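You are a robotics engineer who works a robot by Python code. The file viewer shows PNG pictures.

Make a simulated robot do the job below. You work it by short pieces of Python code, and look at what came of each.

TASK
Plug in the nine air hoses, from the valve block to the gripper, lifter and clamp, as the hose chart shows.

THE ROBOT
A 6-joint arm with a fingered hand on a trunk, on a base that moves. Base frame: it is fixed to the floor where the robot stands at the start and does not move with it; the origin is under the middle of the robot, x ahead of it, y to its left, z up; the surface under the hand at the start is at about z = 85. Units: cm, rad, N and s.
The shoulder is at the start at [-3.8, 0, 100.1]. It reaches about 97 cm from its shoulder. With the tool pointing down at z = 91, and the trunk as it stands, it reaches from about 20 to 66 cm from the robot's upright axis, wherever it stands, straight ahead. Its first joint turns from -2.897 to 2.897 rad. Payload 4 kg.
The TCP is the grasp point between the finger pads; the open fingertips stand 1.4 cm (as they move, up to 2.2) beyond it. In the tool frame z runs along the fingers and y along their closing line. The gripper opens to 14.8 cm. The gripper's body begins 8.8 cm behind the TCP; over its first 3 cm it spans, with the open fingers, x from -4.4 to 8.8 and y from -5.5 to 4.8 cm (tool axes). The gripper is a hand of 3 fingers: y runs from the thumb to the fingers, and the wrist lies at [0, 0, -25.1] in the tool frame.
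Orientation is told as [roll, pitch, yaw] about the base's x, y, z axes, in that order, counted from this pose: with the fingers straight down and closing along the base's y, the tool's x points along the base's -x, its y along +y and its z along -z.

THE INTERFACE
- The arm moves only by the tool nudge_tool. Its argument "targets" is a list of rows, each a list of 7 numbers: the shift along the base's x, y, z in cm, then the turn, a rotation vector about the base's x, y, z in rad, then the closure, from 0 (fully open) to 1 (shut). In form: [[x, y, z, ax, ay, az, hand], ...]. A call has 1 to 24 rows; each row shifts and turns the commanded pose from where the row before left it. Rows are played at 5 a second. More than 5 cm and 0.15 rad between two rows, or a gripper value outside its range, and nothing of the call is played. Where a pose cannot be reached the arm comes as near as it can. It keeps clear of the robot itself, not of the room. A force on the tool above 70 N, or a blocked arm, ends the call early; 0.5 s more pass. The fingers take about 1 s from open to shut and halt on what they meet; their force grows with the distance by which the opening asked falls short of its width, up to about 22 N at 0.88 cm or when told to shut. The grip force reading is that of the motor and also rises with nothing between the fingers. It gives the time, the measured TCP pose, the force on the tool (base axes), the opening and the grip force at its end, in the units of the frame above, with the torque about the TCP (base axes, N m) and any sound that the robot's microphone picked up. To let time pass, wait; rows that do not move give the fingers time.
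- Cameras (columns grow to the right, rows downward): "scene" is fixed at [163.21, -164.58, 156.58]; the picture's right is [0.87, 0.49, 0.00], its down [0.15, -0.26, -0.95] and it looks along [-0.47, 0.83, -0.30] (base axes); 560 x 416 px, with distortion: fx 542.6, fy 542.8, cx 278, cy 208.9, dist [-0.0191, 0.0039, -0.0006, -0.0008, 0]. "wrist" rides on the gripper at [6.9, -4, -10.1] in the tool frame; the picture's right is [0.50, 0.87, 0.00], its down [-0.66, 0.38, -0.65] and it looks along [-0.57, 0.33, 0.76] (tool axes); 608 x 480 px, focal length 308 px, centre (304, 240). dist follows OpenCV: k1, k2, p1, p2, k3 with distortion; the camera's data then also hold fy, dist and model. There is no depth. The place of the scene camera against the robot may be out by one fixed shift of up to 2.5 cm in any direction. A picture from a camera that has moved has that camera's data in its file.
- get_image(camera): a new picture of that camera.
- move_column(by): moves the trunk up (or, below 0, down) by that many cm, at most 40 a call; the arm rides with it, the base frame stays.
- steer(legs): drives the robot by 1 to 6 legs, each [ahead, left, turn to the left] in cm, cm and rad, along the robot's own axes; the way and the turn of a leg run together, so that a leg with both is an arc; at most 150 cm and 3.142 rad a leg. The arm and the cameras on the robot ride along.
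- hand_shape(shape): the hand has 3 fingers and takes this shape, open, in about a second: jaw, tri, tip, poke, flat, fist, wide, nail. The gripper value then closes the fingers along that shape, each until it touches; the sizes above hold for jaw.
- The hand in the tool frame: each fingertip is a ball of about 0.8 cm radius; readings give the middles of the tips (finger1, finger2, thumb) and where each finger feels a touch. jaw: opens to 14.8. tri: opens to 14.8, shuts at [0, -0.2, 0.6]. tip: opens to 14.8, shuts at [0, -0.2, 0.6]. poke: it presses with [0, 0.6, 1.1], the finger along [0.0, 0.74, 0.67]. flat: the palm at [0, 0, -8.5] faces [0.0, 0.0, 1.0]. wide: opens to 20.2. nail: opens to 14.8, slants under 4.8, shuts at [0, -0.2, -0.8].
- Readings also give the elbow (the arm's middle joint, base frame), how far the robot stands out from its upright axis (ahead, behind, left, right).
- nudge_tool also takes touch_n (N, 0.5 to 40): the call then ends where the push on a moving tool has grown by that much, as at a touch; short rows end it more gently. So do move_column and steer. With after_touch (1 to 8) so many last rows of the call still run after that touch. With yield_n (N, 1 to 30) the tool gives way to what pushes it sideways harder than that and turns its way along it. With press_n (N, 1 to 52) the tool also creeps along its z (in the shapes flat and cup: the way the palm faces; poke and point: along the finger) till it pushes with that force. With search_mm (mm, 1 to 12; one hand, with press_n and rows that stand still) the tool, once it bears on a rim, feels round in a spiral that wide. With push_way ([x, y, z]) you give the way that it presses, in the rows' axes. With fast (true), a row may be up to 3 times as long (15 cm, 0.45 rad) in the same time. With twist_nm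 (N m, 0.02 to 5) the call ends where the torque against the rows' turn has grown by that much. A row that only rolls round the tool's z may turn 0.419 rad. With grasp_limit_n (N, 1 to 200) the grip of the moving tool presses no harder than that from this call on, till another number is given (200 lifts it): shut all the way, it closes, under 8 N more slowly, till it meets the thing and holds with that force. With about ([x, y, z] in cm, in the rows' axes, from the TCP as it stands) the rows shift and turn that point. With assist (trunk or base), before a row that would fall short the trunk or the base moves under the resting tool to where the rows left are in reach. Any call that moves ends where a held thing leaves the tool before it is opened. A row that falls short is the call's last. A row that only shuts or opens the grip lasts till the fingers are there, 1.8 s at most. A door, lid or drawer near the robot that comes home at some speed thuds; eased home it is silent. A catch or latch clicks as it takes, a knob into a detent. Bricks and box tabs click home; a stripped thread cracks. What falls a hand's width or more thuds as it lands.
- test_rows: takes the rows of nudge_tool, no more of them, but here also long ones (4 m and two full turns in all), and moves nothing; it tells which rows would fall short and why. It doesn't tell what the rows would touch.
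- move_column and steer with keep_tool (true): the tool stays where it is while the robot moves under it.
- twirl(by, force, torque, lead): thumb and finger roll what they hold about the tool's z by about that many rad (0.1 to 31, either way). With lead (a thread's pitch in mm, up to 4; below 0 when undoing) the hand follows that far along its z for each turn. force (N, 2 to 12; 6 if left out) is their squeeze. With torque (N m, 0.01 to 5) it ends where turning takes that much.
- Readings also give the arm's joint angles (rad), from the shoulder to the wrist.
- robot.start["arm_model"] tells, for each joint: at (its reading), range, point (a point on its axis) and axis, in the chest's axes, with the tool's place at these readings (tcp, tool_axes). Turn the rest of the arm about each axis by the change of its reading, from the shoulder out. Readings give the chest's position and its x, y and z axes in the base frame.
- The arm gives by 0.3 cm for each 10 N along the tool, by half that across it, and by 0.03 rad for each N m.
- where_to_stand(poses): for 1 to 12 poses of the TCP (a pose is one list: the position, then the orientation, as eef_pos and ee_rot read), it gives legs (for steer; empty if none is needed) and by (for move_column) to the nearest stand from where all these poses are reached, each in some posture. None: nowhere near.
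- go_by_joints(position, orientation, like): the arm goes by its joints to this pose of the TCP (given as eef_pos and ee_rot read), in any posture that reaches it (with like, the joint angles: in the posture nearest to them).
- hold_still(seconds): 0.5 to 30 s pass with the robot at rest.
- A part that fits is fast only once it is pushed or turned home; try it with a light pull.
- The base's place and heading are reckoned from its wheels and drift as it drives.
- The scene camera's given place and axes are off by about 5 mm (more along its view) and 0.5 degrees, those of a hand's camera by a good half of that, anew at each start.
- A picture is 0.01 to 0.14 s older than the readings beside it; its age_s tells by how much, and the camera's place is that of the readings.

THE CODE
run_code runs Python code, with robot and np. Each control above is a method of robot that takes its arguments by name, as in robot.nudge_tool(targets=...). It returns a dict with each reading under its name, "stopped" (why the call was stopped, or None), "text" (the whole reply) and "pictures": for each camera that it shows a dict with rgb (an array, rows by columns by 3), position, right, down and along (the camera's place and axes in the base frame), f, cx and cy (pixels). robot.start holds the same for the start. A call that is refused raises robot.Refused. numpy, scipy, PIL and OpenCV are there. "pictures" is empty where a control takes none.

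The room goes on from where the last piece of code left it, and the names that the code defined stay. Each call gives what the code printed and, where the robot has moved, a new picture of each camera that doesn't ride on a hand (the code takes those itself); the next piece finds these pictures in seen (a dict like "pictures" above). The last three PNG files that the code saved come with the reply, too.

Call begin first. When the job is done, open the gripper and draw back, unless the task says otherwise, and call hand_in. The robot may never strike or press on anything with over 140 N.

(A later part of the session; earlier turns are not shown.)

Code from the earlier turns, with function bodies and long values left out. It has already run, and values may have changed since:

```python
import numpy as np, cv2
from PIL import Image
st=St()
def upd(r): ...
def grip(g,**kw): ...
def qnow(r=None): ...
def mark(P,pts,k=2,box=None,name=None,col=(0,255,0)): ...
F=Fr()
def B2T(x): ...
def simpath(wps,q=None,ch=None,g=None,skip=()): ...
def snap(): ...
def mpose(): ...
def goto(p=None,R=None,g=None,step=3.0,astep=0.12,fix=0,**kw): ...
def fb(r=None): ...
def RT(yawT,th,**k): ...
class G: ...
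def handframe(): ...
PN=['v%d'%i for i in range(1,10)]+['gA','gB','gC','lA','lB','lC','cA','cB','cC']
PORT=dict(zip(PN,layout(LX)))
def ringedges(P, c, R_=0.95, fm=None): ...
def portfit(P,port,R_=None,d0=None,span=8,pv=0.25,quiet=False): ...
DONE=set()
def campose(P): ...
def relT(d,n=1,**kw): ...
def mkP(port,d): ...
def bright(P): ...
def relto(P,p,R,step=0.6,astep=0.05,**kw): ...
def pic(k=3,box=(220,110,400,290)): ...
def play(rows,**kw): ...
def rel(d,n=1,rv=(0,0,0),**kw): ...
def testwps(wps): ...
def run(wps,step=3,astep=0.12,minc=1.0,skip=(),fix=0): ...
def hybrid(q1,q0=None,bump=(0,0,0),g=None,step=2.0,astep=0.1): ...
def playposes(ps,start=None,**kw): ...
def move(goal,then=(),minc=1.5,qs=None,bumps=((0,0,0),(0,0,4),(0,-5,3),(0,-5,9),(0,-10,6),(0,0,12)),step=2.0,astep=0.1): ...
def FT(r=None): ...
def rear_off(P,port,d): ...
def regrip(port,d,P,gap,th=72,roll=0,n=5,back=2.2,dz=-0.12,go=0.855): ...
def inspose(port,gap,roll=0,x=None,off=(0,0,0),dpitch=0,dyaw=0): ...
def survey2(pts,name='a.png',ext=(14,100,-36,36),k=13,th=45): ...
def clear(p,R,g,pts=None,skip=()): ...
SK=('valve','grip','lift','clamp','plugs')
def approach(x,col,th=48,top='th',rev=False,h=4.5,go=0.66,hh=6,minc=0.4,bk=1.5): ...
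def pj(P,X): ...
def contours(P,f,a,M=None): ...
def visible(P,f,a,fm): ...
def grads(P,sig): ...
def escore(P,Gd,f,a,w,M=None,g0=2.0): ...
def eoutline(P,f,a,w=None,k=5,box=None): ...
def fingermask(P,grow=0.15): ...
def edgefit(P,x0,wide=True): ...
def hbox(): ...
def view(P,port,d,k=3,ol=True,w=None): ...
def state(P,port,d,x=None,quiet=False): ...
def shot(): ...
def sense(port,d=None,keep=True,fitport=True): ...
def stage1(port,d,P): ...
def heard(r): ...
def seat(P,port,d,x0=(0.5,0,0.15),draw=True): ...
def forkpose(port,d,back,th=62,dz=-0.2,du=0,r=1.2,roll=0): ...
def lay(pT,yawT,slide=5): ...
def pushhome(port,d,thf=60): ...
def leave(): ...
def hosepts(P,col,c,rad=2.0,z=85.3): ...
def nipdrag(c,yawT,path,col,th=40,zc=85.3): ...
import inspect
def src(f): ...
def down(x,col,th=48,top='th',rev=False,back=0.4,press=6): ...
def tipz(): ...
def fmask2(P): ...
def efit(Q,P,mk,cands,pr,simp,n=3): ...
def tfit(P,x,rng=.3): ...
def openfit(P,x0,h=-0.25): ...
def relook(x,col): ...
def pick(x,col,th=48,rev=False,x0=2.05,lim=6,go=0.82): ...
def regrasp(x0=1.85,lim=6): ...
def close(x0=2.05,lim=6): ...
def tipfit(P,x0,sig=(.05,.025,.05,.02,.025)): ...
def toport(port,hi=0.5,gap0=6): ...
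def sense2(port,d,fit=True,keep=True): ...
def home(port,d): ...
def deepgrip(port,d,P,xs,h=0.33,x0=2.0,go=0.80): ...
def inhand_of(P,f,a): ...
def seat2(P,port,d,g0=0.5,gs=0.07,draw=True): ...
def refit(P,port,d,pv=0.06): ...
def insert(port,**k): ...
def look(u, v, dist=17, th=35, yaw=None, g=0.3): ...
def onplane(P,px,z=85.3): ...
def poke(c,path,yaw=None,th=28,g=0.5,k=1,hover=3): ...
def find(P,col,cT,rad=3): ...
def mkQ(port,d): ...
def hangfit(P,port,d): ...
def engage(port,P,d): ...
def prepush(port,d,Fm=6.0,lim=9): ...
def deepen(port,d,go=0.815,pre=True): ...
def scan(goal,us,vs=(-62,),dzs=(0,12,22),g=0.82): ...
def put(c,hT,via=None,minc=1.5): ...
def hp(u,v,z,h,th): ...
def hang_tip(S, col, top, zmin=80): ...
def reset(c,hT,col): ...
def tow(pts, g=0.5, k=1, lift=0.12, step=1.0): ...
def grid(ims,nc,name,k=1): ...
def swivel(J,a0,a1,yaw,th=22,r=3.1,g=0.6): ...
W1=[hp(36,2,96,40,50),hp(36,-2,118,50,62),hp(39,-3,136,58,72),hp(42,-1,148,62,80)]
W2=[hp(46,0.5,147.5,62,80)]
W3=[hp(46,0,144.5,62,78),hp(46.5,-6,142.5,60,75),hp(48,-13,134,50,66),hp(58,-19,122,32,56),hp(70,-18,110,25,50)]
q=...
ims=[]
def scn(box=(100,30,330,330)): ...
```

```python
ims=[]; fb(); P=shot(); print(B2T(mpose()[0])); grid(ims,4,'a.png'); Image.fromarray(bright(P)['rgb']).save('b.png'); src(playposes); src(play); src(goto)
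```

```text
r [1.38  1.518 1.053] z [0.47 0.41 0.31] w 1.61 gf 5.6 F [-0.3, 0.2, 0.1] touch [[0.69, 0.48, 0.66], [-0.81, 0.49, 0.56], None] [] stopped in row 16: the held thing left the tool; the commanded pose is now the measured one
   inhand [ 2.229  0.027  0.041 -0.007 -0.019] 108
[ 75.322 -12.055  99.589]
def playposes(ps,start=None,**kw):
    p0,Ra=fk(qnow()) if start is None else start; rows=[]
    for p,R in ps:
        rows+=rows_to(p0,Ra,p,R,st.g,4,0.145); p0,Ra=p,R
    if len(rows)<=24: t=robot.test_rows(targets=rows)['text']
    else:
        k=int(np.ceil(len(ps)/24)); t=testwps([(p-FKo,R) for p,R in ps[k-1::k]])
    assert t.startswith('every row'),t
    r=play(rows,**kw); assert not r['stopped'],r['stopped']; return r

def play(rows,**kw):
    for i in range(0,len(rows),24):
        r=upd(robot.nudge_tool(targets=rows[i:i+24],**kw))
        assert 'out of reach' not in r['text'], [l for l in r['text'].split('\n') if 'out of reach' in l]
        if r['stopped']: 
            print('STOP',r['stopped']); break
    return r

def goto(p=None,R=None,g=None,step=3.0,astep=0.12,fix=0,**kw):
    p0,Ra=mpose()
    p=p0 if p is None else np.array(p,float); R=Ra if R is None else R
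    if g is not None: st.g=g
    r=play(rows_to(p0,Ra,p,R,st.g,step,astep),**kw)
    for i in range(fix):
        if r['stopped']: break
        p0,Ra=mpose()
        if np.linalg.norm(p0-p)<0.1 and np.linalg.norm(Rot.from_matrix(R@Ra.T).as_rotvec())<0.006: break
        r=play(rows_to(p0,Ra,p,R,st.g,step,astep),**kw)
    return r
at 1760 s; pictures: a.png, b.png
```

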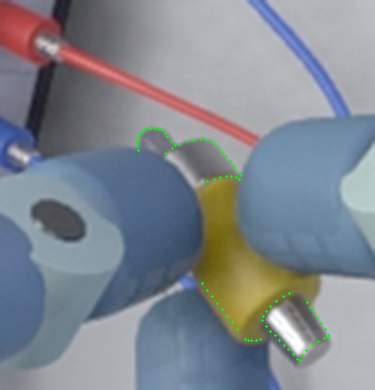

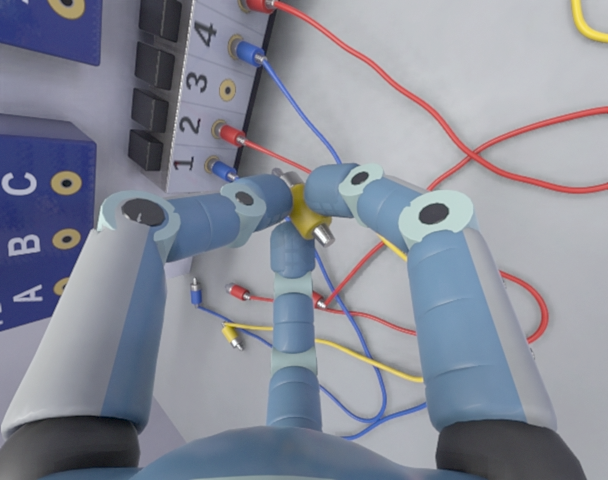

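```python
def falsealarm():
    r=st.r; t=r.get('touch') or [None]*3
    return bool(r['stopped']) and 'held thing left' in r['stopped'] and r['finger_force']>2.5 and t[0] is not None and t[1] is not None and r['gripper_width']>1.0
_move0,_run0=move,run
def move(*a,**k):
    for i in range(3):
        try: return _move0(*a,**k)
        except AssertionError as e:
            if 'held thing left' in str(e) and falsealarm() and i<2: print('   (still held; going on)'); continue
            raise
def run(wps,step=3,astep=0.12,minc=1.0,skip=(),fix=0):
    sp=simpath(wps,skip=skip)
    assert sp['err']<0.3 and sp['margin']>0.02 and sp['maxstep']<0.7 and sp['cl'][0]>minc, sp
    t=testwps(wps); assert t.startswith('every row is in reach'),t
    for i,(p,R) in enumerate(wps):
        for tr in range(3):
            r=goto(p,R,step=step,astep=astep,fix=fix if i==len(wps)-1 else 0)
            if not falsealarm(): break
        assert not r['stopped'], r['text']
    return sp
_eng=inspect.getsource(engage).replace('<0.76','<0.80'); exec(_eng)
ims=[]
try:
    move(hp(77,-9,92,88,48),step=1.5); ims.append(mark(bright(snap()),[],1,(120,60,500,460)))
    P,d=toport('v3',hi=1.0); ims.append(mark(bright(P),[],1,(120,60,500,460)))
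finally: grid(ims,4,'a.png')
```

```text
move [0.75 0.45 1.93 1.72 0.61 0.95] (6.41, 'tip1', 'table') (0, 0, 0) cost 1.1 up -0.67
move [0.67 0.6  1.7  1.68 0.58 1.04] (4.34, 'tip1', 'table') (0, 0, 0) cost 0.7 up -0.65
r [1.38  1.518 1.053] z [0.47 0.41 0.31] w 1.62 gf 4.6 F [0.2, -0.4, -0.5] touch [[0.71, 0.41, 0.59], [-0.84, 0.48, 0.64], None] [] None
   inhand [ 2.241  0.034  0.002 -0.012 -0.043] 91
   port v3 d [0.316 0.146 0.173] R 0.95 {'v3': 36} rms 0.005
   gap 2.71 tip -0.08 0.03 rear -0.08 -0.03 yaw -0.0 pitch 1.1 | d [0.32 0.15 0.17] x [ 2.23  0.04  0.01 -0.01 -0.03] s 87 F [-0.9  0.4 -1. ]
at 1764 s; pictures: scene, a.png
```

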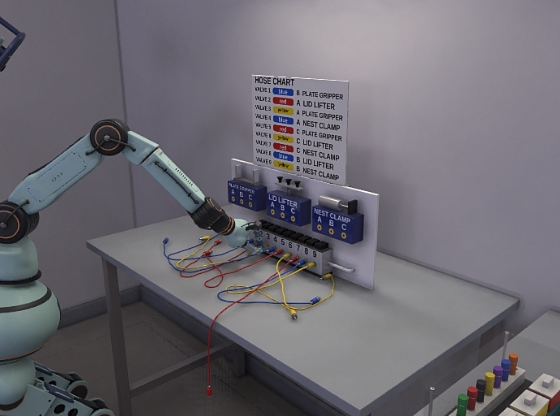

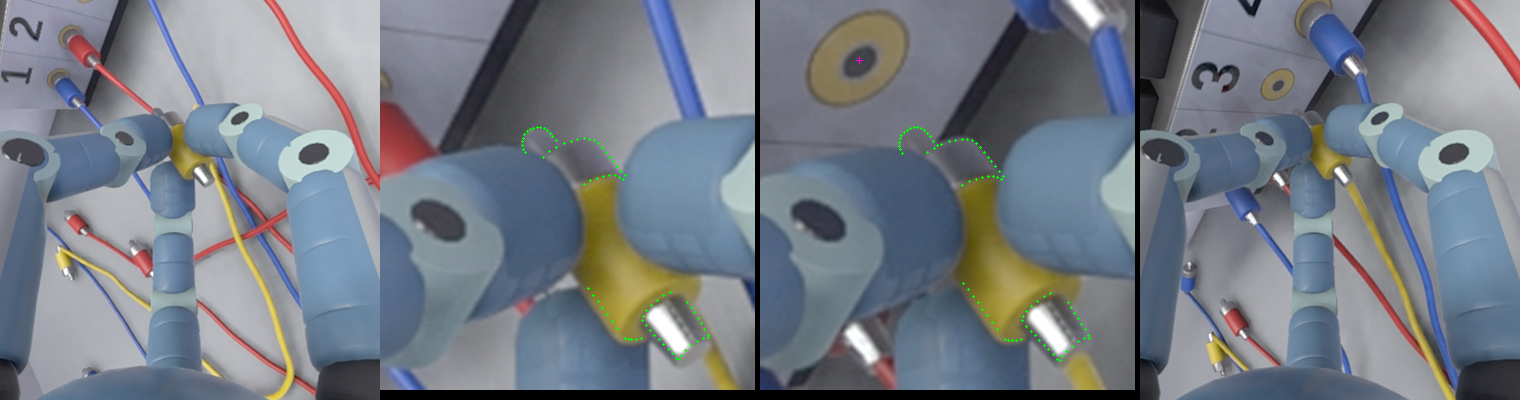

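```python
def finish(port,P,d):
    P,d=engage(port,P,d); G.d=d; d=deepen(port,d); G.d=d; d=home(port,d); print(sorted(DONE)); return d
ims=[]
try: d=finish('v3',P,d)
finally: grid(ims,4,'a.png',0.8)
```

```text
gap 1.98 tip -0.04 0.01 rear -0.01 -0.01 yaw 0.6 pitch 0.3 | d [0.2  0.11 0.2 ] x [ 2.23  0.04  0.02 -0.01 -0.02] s 89 F [0.5 0.1 0.1]
   gap 1.34 tip -0.11 -0.11 rear -0.11 -0.10 yaw -0.1 pitch -0.1 | d [0.38 0.09 0.22] x [ 2.23  0.04  0.02 -0.01 -0.02] s 89 F [ 0.4 -0.8 -1.3]
   gap 0.64 tip -0.00 0.04 rear -0.00 0.04 yaw -0.1 pitch -0.0 | d [0.28 0.1  0.17] x [ 2.23  0.04  0.02 -0.01 -0.02] s 89 F [-0.5 -0.9  0.1]
   gap 0.58 tip 0.00 0.05 rear -0.00 0.06 yaw -0.1 pitch -0.1 | d [0.39 0.1  0.23] x [ 2.23  0.04  0.02 -0.01 -0.02] s 89 F [-0.3 -3.  -0.1]
   prepush [[-0.3, -3.7, -0.2], [-0.3, -5.9, 1.0], [-0.7, -6.7, 1.4]]
   gap 0.45 tip -0.21 0.18 rear -0.12 0.09 yaw 1.7 pitch 1.7 | d [0.39 0.1  0.23] x [2.16 0.04 0.   0.02 0.01] s 56 F [-0.7 -6.7  1.4]
   seat v3: gap 0.58 yaw 4.2 pitch -2.3 off -0.04 -0.01 score 122/103 inhand [ 2.21 -0.15  0.07  0.06 -0.06]
   seat v3: gap 0.56 yaw 3.6 pitch -1.7 off -0.05 -0.01 score 105/97 inhand [ 2.33  0.03  0.27  0.03 -0.01]
r [1.4  1.58 1.3 ] z [0.5  0.64 0.52] w 1.38 gf 6.7 F [-0.1, 0.3, 0.3] touch [[0.63, 0.52, 0.5], [-0.8, 0.59, 0.51], [-0.16, -0.93, 0.94]] [] None
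   gap 0.58 tip -0.12 -0.10 rear 0.21 0.18 yaw 6.0 pitch -5.2 | d [0.27 0.09 0.25] x [ 2.26  0.05  0.41  0.07 -0.08] s 72 F [-0.4 -0.2  0.1]
   gap 0.61 tip -0.06 0.03 rear -0.05 0.06 yaw 0.3 pitch -0.5 | d [0.23 0.09 0.1 ] x [ 2.29  0.04  0.4   0.08 -0.08] s 75 F [ 0.8 -1.8  0.4]
   push [[1, -4, 3], [0, -6, 1], [0, -11, 2], [0, -12, 0], [-1, -16, 2], [0, -18, 2], [1, -17, 3], [-1, -20, 2], [0, -22, 1]] [-0.12  0.97  0.33] None
Traceback (most recent call last):
  File "code186", line 4, in <module>
    try: d=finish('v3',P,d)
           ~~~~~~^^^^^^^^^^
  File "code186", line 2, in finish
    P,d=engage(port,P,d); G.d=d; d=deepen(port,d); G.d=d; d=home(port,d); print(sorted(DONE)); return d
                                                            ~~~~^^^^^^^^
  File "code126", line 51, in home
    assert snapd,'no snap'
           ^^^^^
AssertionError: no snap
at 1788 s; pictures: scene, a.png
```

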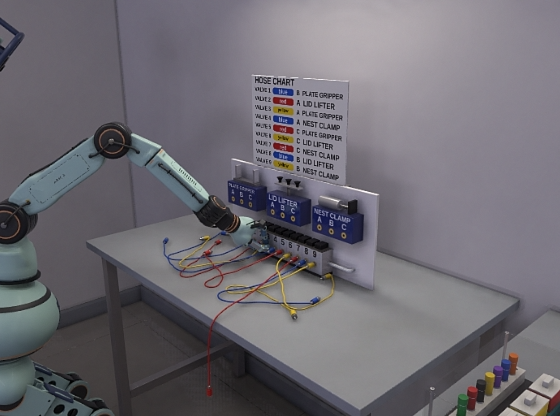

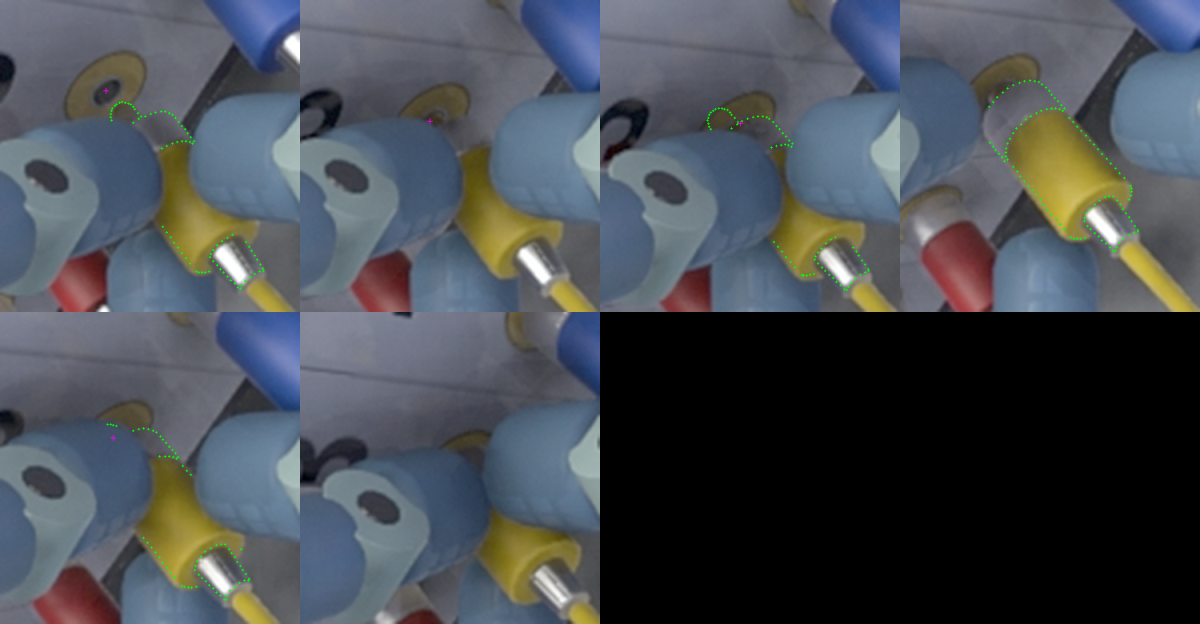

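```python
ims=[]; d=G.d; fb()
relT([0,-0.55,0],3,grasp_limit_n=12); rel([0,0,0],2); print(FT(),heard(st.r))
st.g=0.815; rel([0,0,0],2); relT([0,-0.7,0],2); rel([0,0,0],1)
P=snap(); d=refit(P,'v3',d); print(d); xs,q_=seat(P,'v3',d); print(inhand_of(P,*mkP('v3',d)(xs))); pic(3,(200,110,420,320)); grid(ims,4,'a.png')
```

```text
r [1.335 1.634 0.68 ] z [0.49 0.47 0.19] w 1.3 gf 22.1 F [-4.7, -21.6, 0.6] touch [[0.8, 0.39, 0.52], [-0.52, 1.16, 0.36], [-0.03, -0.2, 0.54]] [] None
[  0.87  -13.739   1.37 ] []
[0.289 0.085 0.252]
   seat v3: gap 0.28 yaw 2.3 pitch -3.8 off -0.03 0.01 score 121/99
[ 2.189 -0.081  0.293  0.111 -0.132]
at 1793 s; pictures: scene, a.png
```

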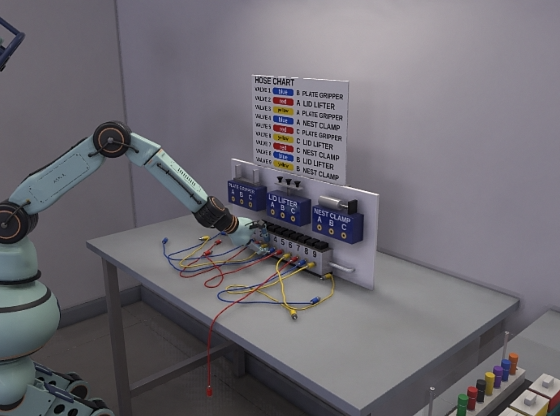

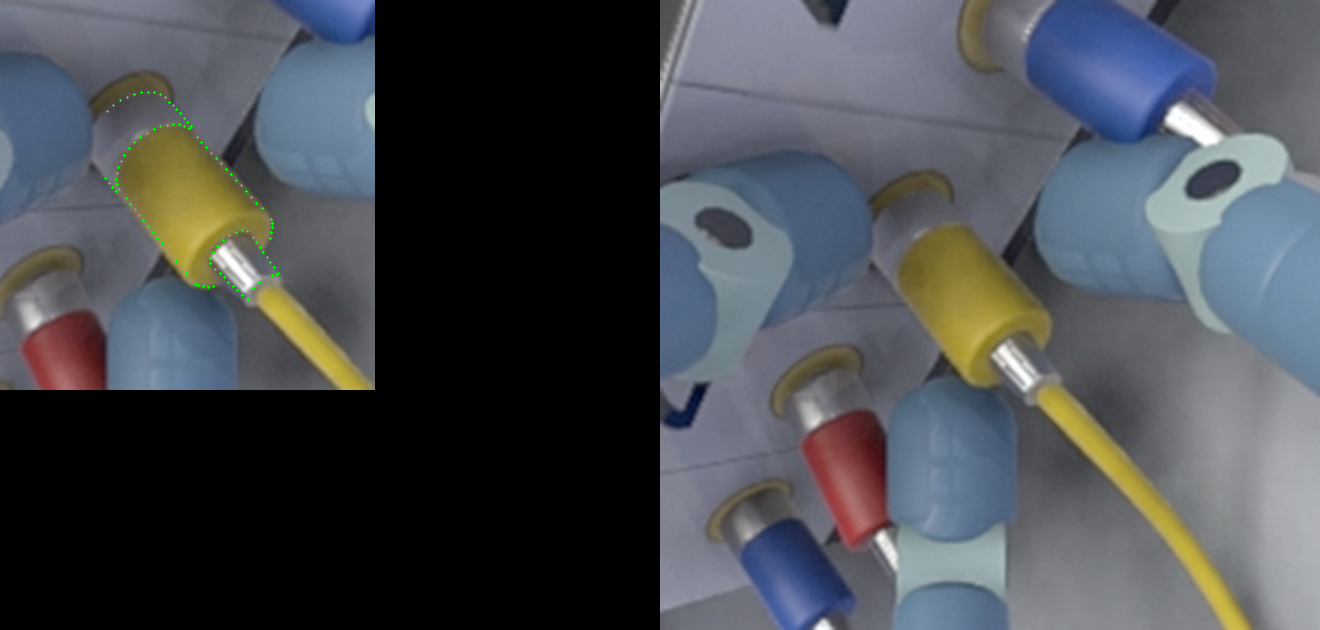

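```python
def square(port,d,g0=0.5,x0=2.35,h=0.3,th=47):
    R=RT(90,th,top='th'); o,B=handframe()
    for it in range(4):
        P=snap(); d=refit(P,port,d); G.d=d; xs,q_=seat2(P,port,d,g0=g0,gs=0.1,draw=it==0); assert q_>0.75 and 0.05<xs[0]<0.9,'plug not seen in the port'
        f,a=mkP(port,d)(xs); pt,Rt=campose(P)
        R=RT(90,th+np.degrees(xs[2])*0.6*(xs[2]>0.06),top='th')
        p=f-a*x0-np.array([0,0,h])-R@o; e=(p-pt)@F.R
        if it and np.all(np.abs(e)<[.13,.14,.11]): break
        if it==0: relto(P,p,R,step=0.3,astep=0.04)
        else: rel((p-pt)*0.8,2)
        rel([0,0,0],1)
    r=grip(0.93,grasp_limit_n=4); r=grip(1.0,grasp_limit_n=9); G.x=np.array([2.25,0,0.35,0,0]); fb()
    P=snap(); G.x,G.s,w=tipfit(P,G.x,(.15,.02,.15,.01,.03)); fT,aT=state(P,port,d); ims.append(view(P,port,d,w=w))
    assert r['finger_force']>3 and G.x[2]>0.08 and -fT[1]<0.85,'poor regrasp'
    # bring a drooping plug level about the port's mouth
    k=np.array([np.clip(xs[1],-.2,.2)*(abs(xs[1])>0.08),xs[2]*(xs[2]>0.06)])
    if np.any(k):
        L=xs[0]+x0; rel(F.R@np.array([-k[0]*L*0.7,0,k[1]*L*0.8]),3,F.R@np.array([-k[1]*0.6,0,0])); rel([0,0,0],1)
    return d
def deepen(port,d,go=0.815):
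    Fp=prepush(port,d); assert Fp>3.5,'stem not seated'
    st.g=go; rel([0,0,0],2); relT([0,-(2.4-G.x[0])-0.025*Fp-0.05,0],2); rel([0,0,0],1)
    return square(port,d)
ims=[]
try: d=square('v3',d,g0=0.3); d=home('v3',d); print(sorted(DONE))
finally: grid(ims,4,'a.png')
```

```text
seat v3: gap 0.29 yaw 2.4 pitch -3.9 off -0.03 0.02 score 122/100 inhand [ 2.18 -0.09  0.31  0.11 -0.13]
   seat v3: gap 0.29 yaw 2.9 pitch -5.3 off -0.01 -0.00 score 120/100 inhand [ 2.26 -0.07  0.3   0.06 -0.09]
r [1.458 1.468 0.911] z [0.6  0.62 0.28] w 1.41 gf 9.3 F [0.0, -1.2, 0.5] touch [[0.66, 0.58, 0.57], [-0.83, 0.56, 0.51], [0.06, -0.46, 0.74]] [] None
   gap 0.13 tip -0.04 -0.25 rear -0.04 -0.10 yaw 0.0 pitch -2.6 | d [0.31 0.08 0.35] x [ 2.16  0.    0.11  0.01 -0.04] s 65 F [ 0.1 -2.   0.1]
   push [[-1, -7, -1], [-1, -8, 0], [-1, -11, -1], [-2, -15, 1], ['heard: snap']] [-0.02  0.36  0.05] None
   pull [-1.8, 0.1, 3.3]
   seat v3: gap 0.13 yaw 1.2 pitch -3.9 off -0.01 0.02 score 120/98
['v1', 'v2', 'v3', 'v4', 'v5', 'v6', 'v7', 'v8', 'v9']
at 1808 s; pictures: scene, a.png
```

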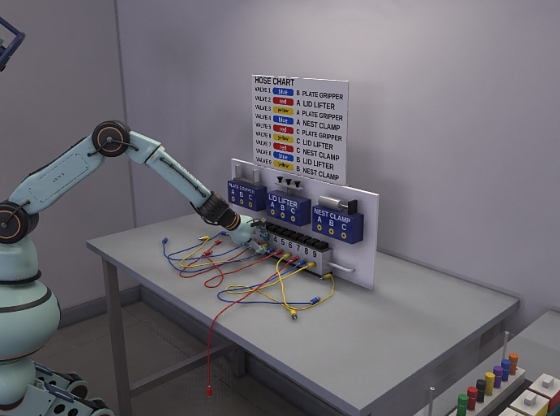

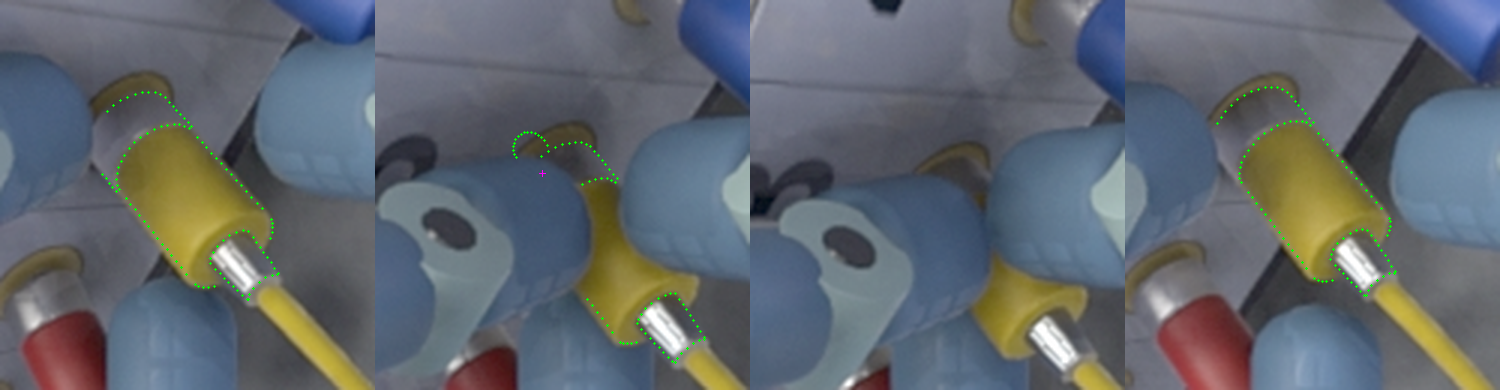

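```python
square.__defaults__=(0.5,2.35,0.38,47)
leave(); relT([0,-5,8],3)
Ps=survey2([(76,-13,107),(62,-13,106),(48,-10,106)],ext=(34,100,-34,16),k=20)
```

```text
move [0.59 0.04 2.01 0.37 0.17 1.81] (11.68, 'tip2', 'lift') (0, 0, 0) cost 2.3 up -0.71
move [ 0.35 -0.11  2.22  0.37  0.09  1.77] (11.98, 'tip2', 'grip') (0, 0, 0) cost 0.7 up -0.71
move [ 0.06 -0.12  2.21  0.04  0.09  2.07] (12.85, 'tip0', 'grip') (0, 0, 0) cost 0.8 up -0.71
b T [ 42.21 -12.09] yawT 134.7 e 0.048
b T [50.24  8.58] yawT 23.5 e 0.126
r T [56.55  1.23] yawT 107.4 e 0.014
at 1818 s; pictures: scene, a.png
```

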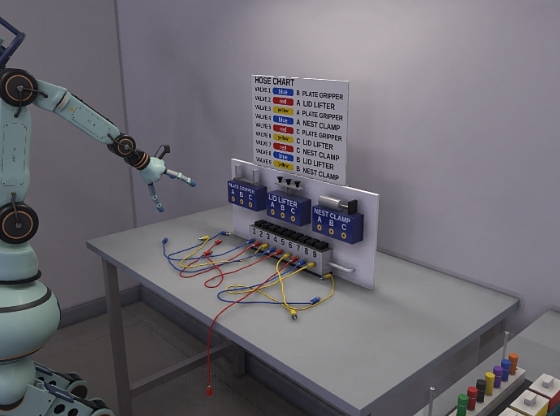

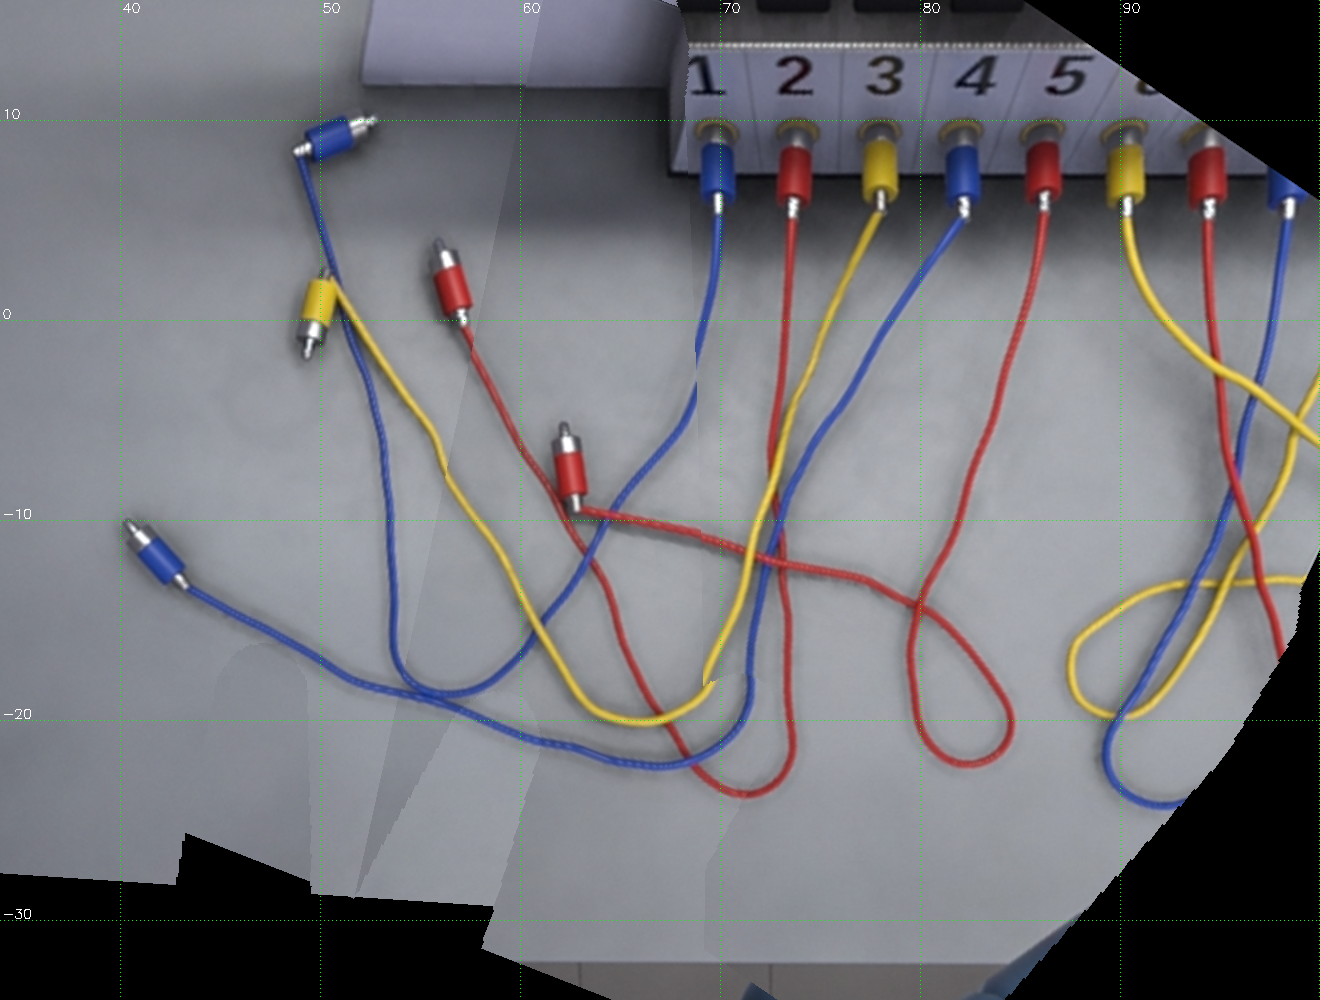

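```python
ims=[]
try: tow([(60.6,-4.2,75,24),(58.6,-6.2,75,24),(57.8,-7.6,75,24)],g=0.6,step=0.5); P=snap(); ims.append(mark(P,[],1,(100,60,540,460))); x=find(P,'r',(62.4,-7.5),2)
finally: grid(ims,4,'a.png',0.9)
```

```text
move [0.27 0.41 1.65 0.11 0.5  2.  ] (2.17, 'cam', 'grip') (0, 0, 0) cost 1.9 up -0.75
{'q': array([0.23, 0.42, 1.85, 0.1 , 0.28, 2.04]), 'maxstep': 0.05, 'margin': 0.72, 'err': 0.01, 'min5': 0.28, 'cl': (2.19, 'cam', 'grip')}
touch [ 0.05 -0.03 -0.1 ] [0.0, -0.1, 0.9] [None, [-3.07, 1.93, 1.5], None]
[-0.3 -0.4 -0.3] None [ 0.08 -0.04  0.15]
[1.6 0.8 2.1] None [ 0.01  0.04 -0.02]
T [62.6  -7.88] yawT 97.8 e 0.842
at 1831 s; pictures: scene, a.png
```

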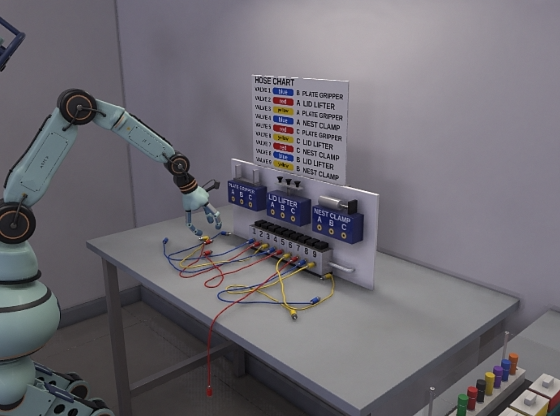

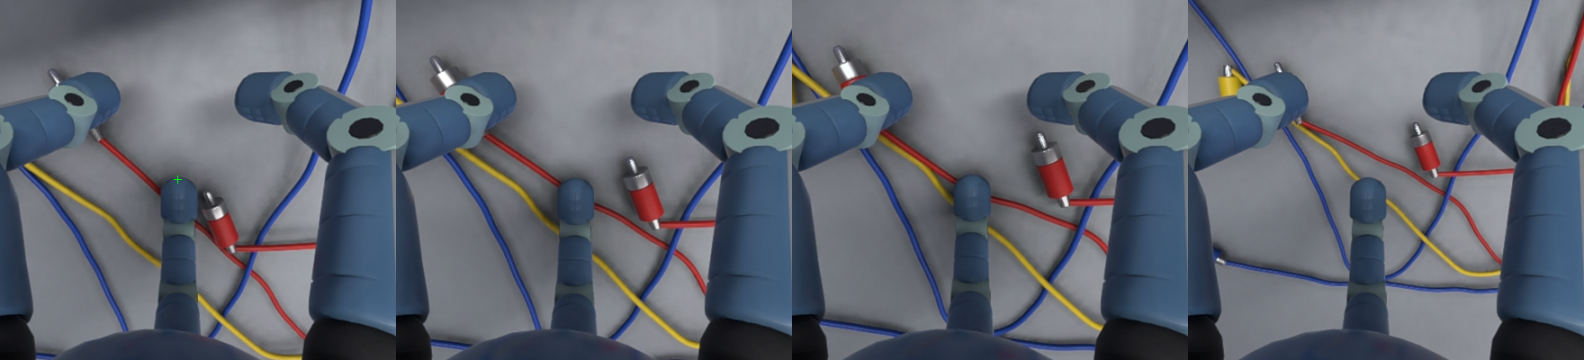

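```python
ims=[]
try: x,e=approach(x,'r'); pick(x,'r',go=0.835)
finally: grid(ims,4,'a.png')
```

```text
move [0.64 0.2  2.27 1.81 0.65 0.77] (5.76, 'cam', 'grip') (0, 0, 0) cost 4.3 up -0.67
T [62.4  -7.77] yawT 96.0 e 0.346
T [62.44 -7.78] yawT 97.5 e 1.385
  hover fit [ 0.06 -0.12 -0.02] 1.25
  touch at [0.04 0.1  0.3 ] None
  open fit [ 1.69 -0.18 -0.3   0.05 -0.01] 1.34
  closed 1.65 4.3 [-0.5 -0.3  2.2] [ 0.21 -0.35  0.01]
r [1.432 1.308 0.95 ] z [0.52 0.48 0.28] w 1.42 gf 5.1 F [-0.1, 0.7, -0.8] touch [[0.75, 0.6, 0.72], [-0.56, 0.53, 0.64], None] [] None
   inhand [ 2.372  0.013  0.042  0.058 -0.181] 56
Traceback (most recent call last):
  File "code191", line 2, in <module>
    try: x,e=approach(x,'r'); pick(x,'r',go=0.835)
                              ~~~~^^^^^^^^^^^^^^^^
  File "code124", line 41, in pick
    close(x0,lim)
    ~~~~~^^^^^^^^
  File "code126", line 12, in close
    assert r['finger_force']>2 and G.x[2]>-0.2 and G.s>70,'no hold'
           ^^^^^^^^^^^^^^^^^^^^^^^^^^^^^^^^^^^^^^^^^^^^^^
AssertionError: no hold
at 1854 s; pictures: scene, a.png
```

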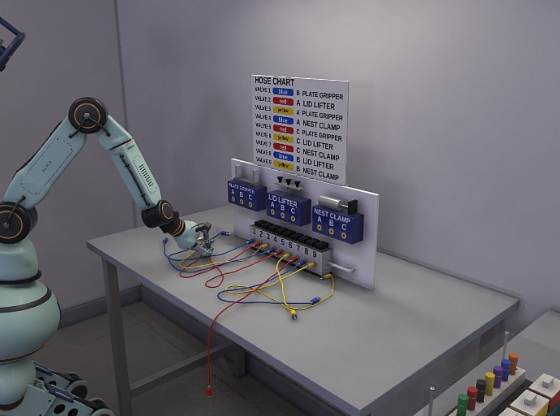

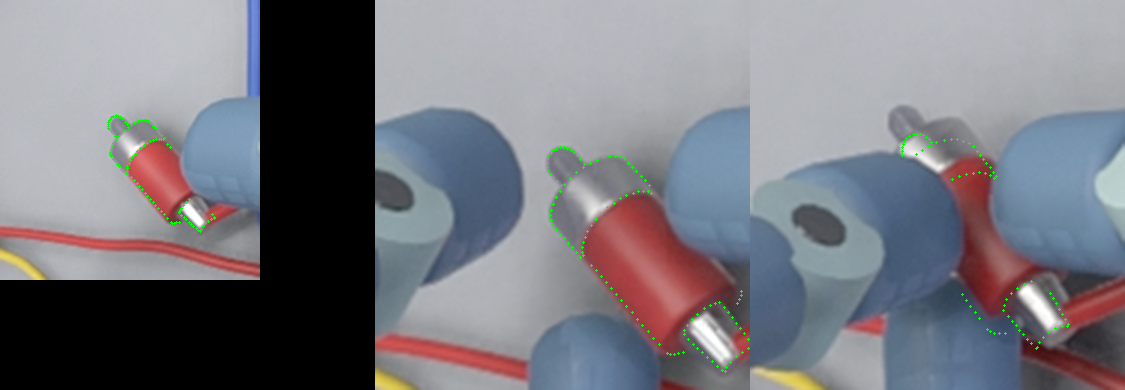

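```python
ims=[]
try:
    G.x=np.array([2.7,0,-0.1,0,0]); reset((62.3,-1.8),97,'r')
finally: grid(ims,4,'a.png')
```

```text
down [ 0.07  0.04 -0.18]
T [62.46 -1.07] yawT 96.0 e 1.376
move [0.47 0.39 2.02 1.95 0.51 0.79] (3.32, 'tip1', 'table') (0, 0, 0) cost 0.3 up -0.67
T [62.3  -1.06] yawT 102.1 e 0.065
T [62.32 -1.07] yawT 95.8 e 1.447
  hover fit [ 0.08 -0.01 -0.  ] 1.35
  touch at [-0.05 -0.04  0.16] None
  open fit [ 1.92  0.03 -0.29 -0.   -0.01] 1.32
  closed 2.07 4.2 [0.  0.  4.1] [ 0.07 -0.08 -0.2 ]
r [1.393 1.471 1.36 ] z [0.47 0.42 0.39] w 2.0 gf 5.1 F [0.3, 0.7, 0.5] touch [[0.66, 0.58, 0.54], [-0.76, 0.58, 0.24], None] [] stopped in row 3: the held thing left the tool; the commanded pose is now the measured one
   inhand [2.143 0.013 0.074 0.013 0.011] 104
at 1877 s; pictures: scene, a.png
```

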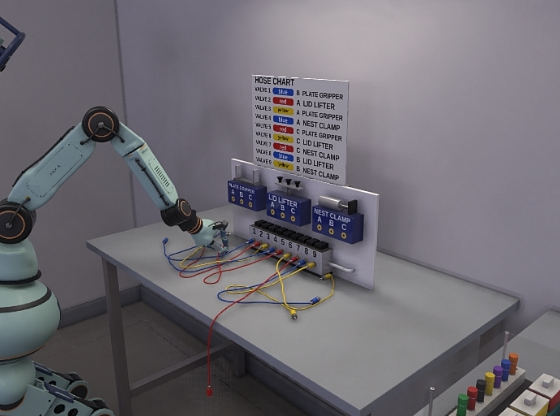

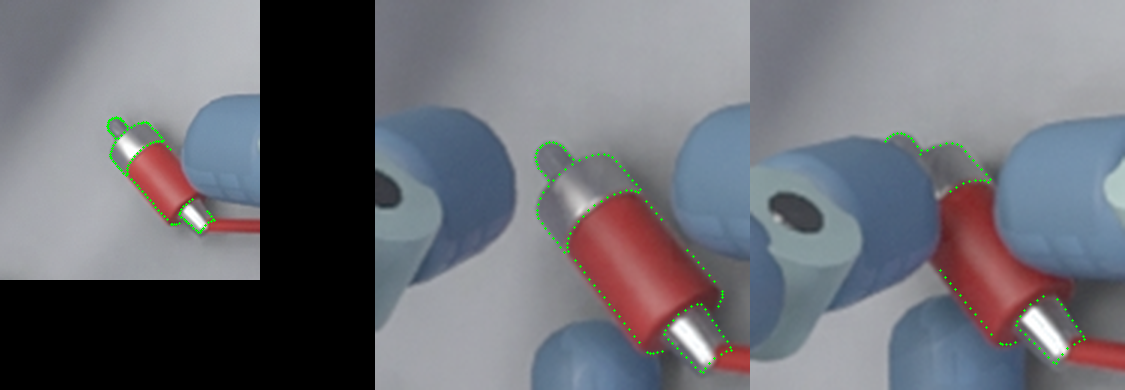

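```python
ims=[]
def lift(dv=-4,dz=9):
    for k in (0.25,0.75):
        r=relT([0,dv*k,dz*k],3)
        assert not r['stopped'] or falsealarm(),r['stopped']
try:
    lift(); print(simpath([inspose('gC',6),inspose('gC',0)],skip=SK+('table',)))
    P,d=toport('gC',hi=0.0); ims.append(mark(bright(P),[],1,(120,20,500,410)))
finally: grid(ims,4,'a.png')
```

```text
{'q': array([0.47, 0.41, 1.61, 1.17, 0.43, 1.74]), 'maxstep': 0.09, 'margin': 0.54, 'err': 0.0, 'min5': 0.43, 'cl': (0.9, 'kn2', 'gtop')}
move [0.53 0.29 1.81 1.35 0.45 1.51] (5.78, 'tip2', 'grip') (0, 0, 0) cost 1.6 up -0.67
r [1.393 1.471 1.36 ] z [0.47 0.42 0.39] w 2.0 gf 5.0 F [-1.3, 0.5, 0.1] touch [[0.62, 0.59, 0.55], [-0.71, 0.57, 0.44], None] [] None
   inhand [2.139 0.025 0.057 0.008 0.025] 105
   port gC d [ 0.312 -0.021  0.432] R 0.95 {'gC': 36} rms 0.01
   gap 2.34 tip -0.39 -0.25 rear -0.38 -0.23 yaw 0.2 pitch -0.4 | d [ 0.31 -0.02  0.43] x [2.13 0.03 0.08 0.01 0.02] s 129 F [ 0.8  0.1 -0.7]
at 1889 s; pictures: scene, a.png
```

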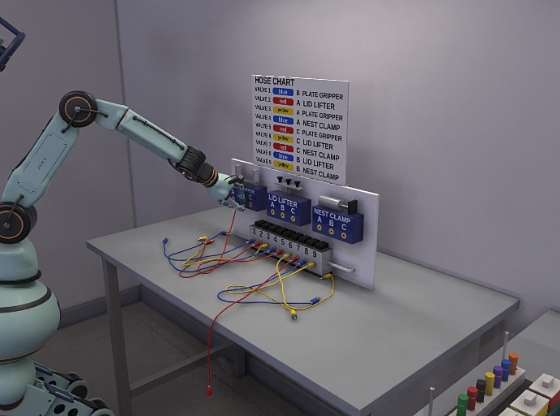

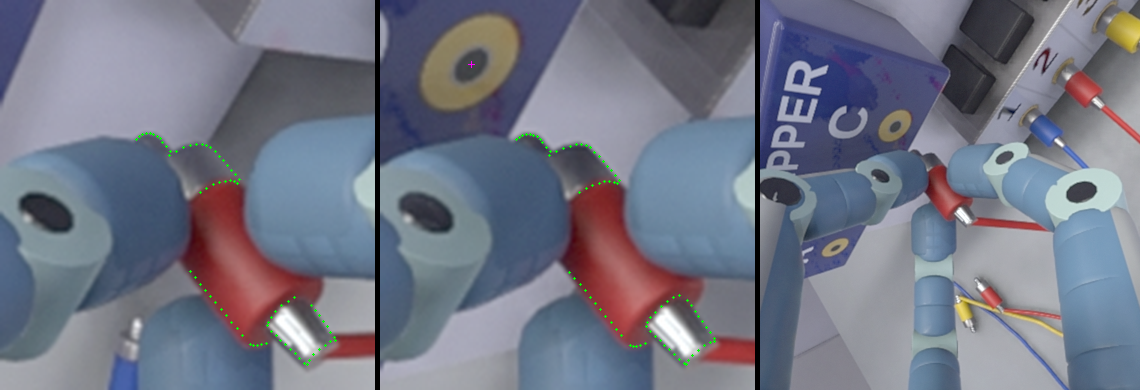

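```python
for R_ in (None,0.92):
    print(portfit(P,'gC',R_,d,span=10,pv=1.0))
print({k:PORT[k].round(2) for k in PN})
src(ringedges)
```

```text
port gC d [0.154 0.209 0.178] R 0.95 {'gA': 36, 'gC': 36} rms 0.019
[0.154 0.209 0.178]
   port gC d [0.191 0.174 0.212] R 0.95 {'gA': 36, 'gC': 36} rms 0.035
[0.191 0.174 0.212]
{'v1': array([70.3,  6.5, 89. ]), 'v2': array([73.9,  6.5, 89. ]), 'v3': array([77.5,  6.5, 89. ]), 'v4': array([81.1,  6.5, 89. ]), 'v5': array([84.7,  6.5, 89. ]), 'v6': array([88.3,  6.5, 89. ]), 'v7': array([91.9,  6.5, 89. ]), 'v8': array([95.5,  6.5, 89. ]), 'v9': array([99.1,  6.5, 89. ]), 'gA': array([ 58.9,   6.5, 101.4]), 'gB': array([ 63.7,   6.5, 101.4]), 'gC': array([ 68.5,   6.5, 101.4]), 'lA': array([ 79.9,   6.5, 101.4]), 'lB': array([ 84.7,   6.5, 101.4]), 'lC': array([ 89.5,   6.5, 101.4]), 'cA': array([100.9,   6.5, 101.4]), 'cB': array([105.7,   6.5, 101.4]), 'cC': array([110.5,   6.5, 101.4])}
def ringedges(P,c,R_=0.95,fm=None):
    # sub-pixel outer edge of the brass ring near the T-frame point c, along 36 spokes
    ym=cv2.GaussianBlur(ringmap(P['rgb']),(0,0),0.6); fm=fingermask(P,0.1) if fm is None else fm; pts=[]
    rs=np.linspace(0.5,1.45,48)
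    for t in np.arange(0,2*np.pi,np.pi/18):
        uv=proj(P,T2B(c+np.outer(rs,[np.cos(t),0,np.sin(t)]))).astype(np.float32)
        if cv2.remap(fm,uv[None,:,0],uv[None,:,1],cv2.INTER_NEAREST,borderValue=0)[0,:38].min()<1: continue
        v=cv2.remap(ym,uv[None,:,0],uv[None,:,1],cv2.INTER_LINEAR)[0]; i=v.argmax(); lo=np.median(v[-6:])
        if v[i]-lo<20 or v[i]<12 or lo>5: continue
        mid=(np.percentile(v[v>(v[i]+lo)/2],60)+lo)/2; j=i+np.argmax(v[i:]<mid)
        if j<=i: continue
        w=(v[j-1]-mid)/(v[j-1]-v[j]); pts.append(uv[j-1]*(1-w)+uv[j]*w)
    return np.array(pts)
at 1889 s; pictures: none, as the robot has not moved
```

```python
_portfit=portfit
def portfit(P,port,R_=None,d0=None,span=10,pv=0.25,quiet=False):
    return _portfit(P,port,0.95 if (R_ is not None and port[0]!='v') else R_,d0,span,pv,quiet)
d=portfit(P,'gC',0.92,np.array([.15,.2,.18]),pv=0.15); state(P,'gC',d)
ims=[]
try: d=finish('gC',P,d)
finally: grid(ims,4,'a.png',0.8)
```

```text
port gC d [0.155 0.209 0.179] R 0.95 {'gA': 36, 'gC': 36} rms 0.019
   gap 2.57 tip -0.23 0.00 rear -0.22 0.02 yaw 0.2 pitch -0.4 | d [0.15 0.21 0.18] x [2.13 0.03 0.08 0.01 0.02] s 129 F [ 0.8  0.1 -0.7]
   gap 2.07 tip 0.05 0.13 rear 0.03 0.07 yaw -0.3 pitch 1.2 | d [0.26 0.22 0.11] x [2.13 0.03 0.08 0.   0.04] s 118 F [ 0.4  0.2 -0.5]
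   gap 1.40 tip 0.03 0.10 rear 0.02 0.10 yaw -0.2 pitch -0.0 | d [0.22 0.19 0.09] x [2.13 0.03 0.08 0.   0.04] s 118 F [-0.3 -0.3 -0.2]
   gap 0.65 tip 0.06 -0.12 rear 0.05 -0.12 yaw -0.2 pitch 0.0 | d [0.22 0.12 0.12] x [2.13 0.03 0.08 0.   0.04] s 118 F [ 0.1 -0.9  0. ]
   gap 0.62 tip 0.07 -0.09 rear 0.05 -0.08 yaw -0.3 pitch -0.0 | d [0.16 0.15 0.12] x [2.13 0.03 0.08 0.   0.04] s 118 F [-0.3 -2.3 -0.1]
   prepush [[-0.1, -3.5, 0.1], [0.1, -4.7, 0.5], [-0.5, -5.6, -0.0], [-0.5, -6.9, 0.3]]
   gap 0.50 tip 0.07 0.14 rear -0.03 0.09 yaw -1.9 pitch 0.8 | d [0.16 0.15 0.12] x [ 1.89  0.05  0.12 -0.03  0.05] s 81 F [-0.5 -6.9  0.3]
   seat gC: gap 0.55 yaw 2.2 pitch 4.8 off -0.00 -0.02 score 144/101 inhand [ 2.38 -0.05 -0.17  0.04  0.12]
   seat gC: gap 0.61 yaw 3.0 pitch 2.8 off 0.02 -0.01 score 139/95 inhand [2.33 0.02 0.43 0.05 0.02]
r [1.292 1.518 1.551] z [0.48 0.48 0.44] w 1.72 gf 8.9 F [1.5, 1.8, 1.8] touch [[0.59, 0.53, 0.43], [-0.75, 0.51, 0.37], [-0.04, -1.1, 0.91]] [] None
   gap 0.67 tip 0.18 0.00 rear 0.23 -0.26 yaw 0.9 pitch 4.7 | d [0.09 0.29 0.15] x [2.2  0.01 0.47 0.01 0.05] s 94 F [0.  1.3 1.3]
   push [[1, -1, 2], [0, -5, 2], [1, -7, 3], [1, -12, 2], [0, -8, 3], [0, -11, 1], ['heard: snap']] [0.01 0.87 0.42] None
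   pull [-0.1, 1.8, 3.8]
   seat gC: gap 0.04 yaw 1.9 pitch -0.5 off -0.05 0.02 score 125/83
['gC', 'v1', 'v2', 'v3', 'v4', 'v5', 'v6', 'v7', 'v8', 'v9']
at 1926 s; pictures: scene, a.png
```

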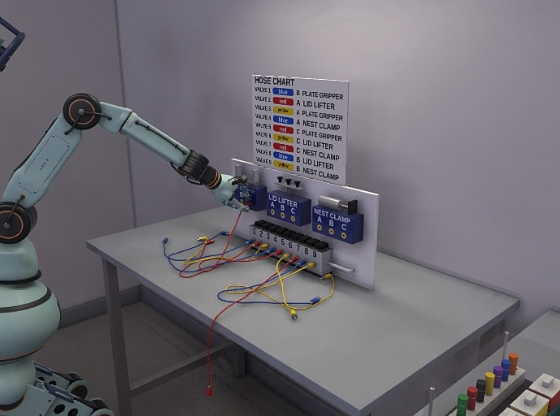

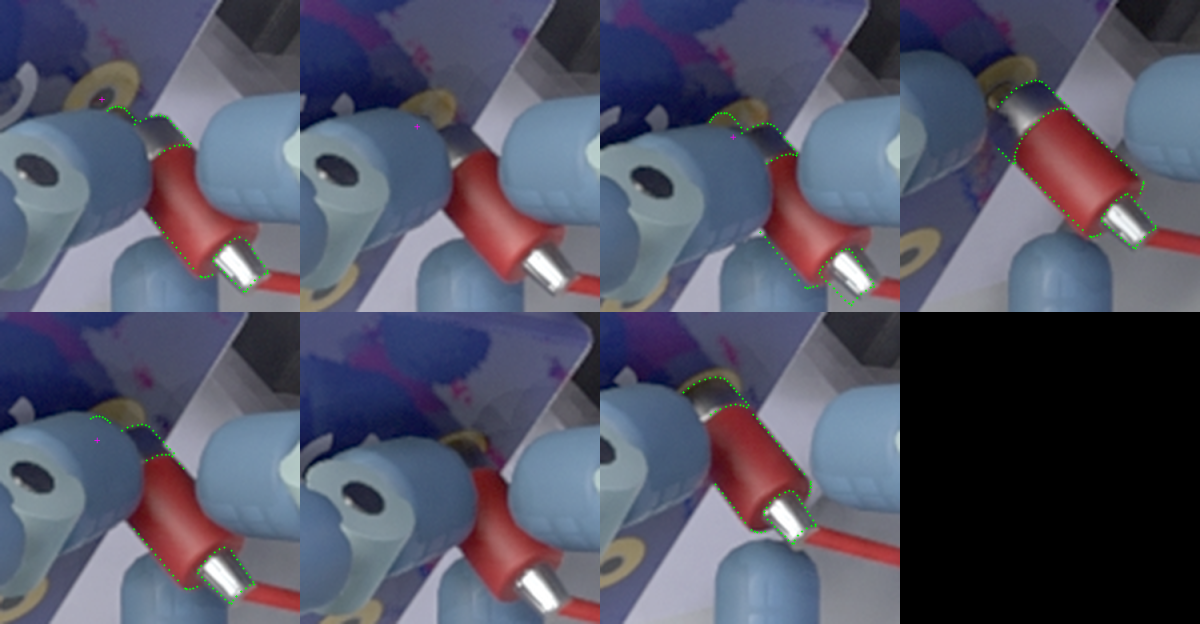

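```python
leave(); relT([0,-7,2],3)
Ps=survey2([(58,-16,107),(46,-12,106)],ext=(34,90,-34,16),k=20)
```

```text
move [ 0.29 -0.24  2.32  0.27  0.11  1.86] (13.87, 'tip2', 'gtop') (0, 0, 0) cost 2.7 up -0.68
move [ 0.02 -0.17  2.28 -0.01  0.07  2.11] (14.12, 'tip1', 'table') (0, 0, 0) cost 0.9 up -0.71
b T [ 42.27 -11.78] yawT 135.2 e 0.041
r T [54.2  -0.78] yawT 100.3 e 0.053
at 1935 s; pictures: scene, a.png
```

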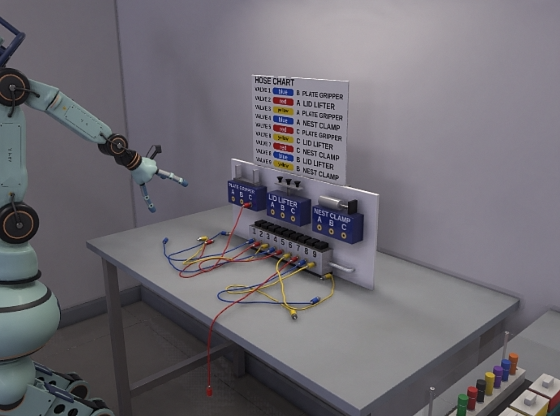

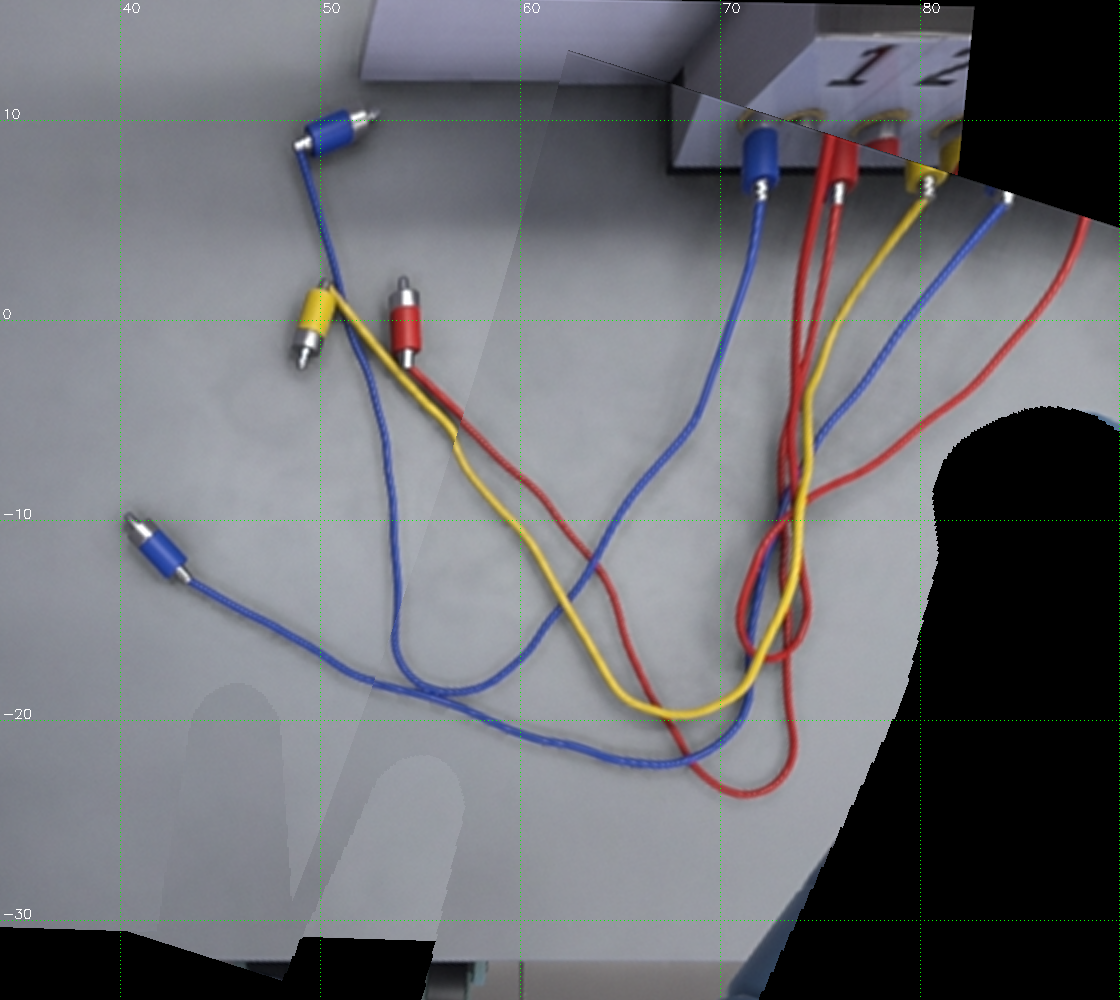

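```python
ims=[]
try: tow([(52.6,1.2,100,36),(54.5,1.1,100,38),(56.6,0.6,100,40),(58.2,-0.2,100,40)],g=0.6,step=0.5); P=snap(); ims.append(mark(P,[],1,(100,60,540,460)))
finally: grid(ims,5,'a.png',0.7)
```

```text
Traceback (most recent call last):
  File "code197", line 2, in <module>
    try: tow([(52.6,1.2,100,36),(54.5,1.1,100,38),(56.6,0.6,100,40),(58.2,-0.2,100,40)],g=0.6,step=0.5); P=snap(); ims.append(mark(P,[],1,(100,60,540,460)))
         ~~~^^^^^^^^^^^^^^^^^^^^^^^^^^^^^^^^^^^^^^^^^^^^^^^^^^^^^^^^^^^^^^^^^^^^^^^^^^^^^^^^^^^^^^^^^^^
  File "code175", line 5, in tow
    move(pp(pts[0],92),then=[pp(pts[0],86.5)],step=3,astep=0.13)
    ~~~~^^^^^^^^^^^^^^^^^^^^^^^^^^^^^^^^^^^^^^^^^^^^^^^^^^^^^^^^
  File "code185", line 7, in move
    try: return _move0(*a,**k)
                ~~~~~~^^^^^^^^
  File "code72", line 39, in move
    assert opts,'no move'
           ^^^^
AssertionError: no move
at 1938 s; pictures: scene
```

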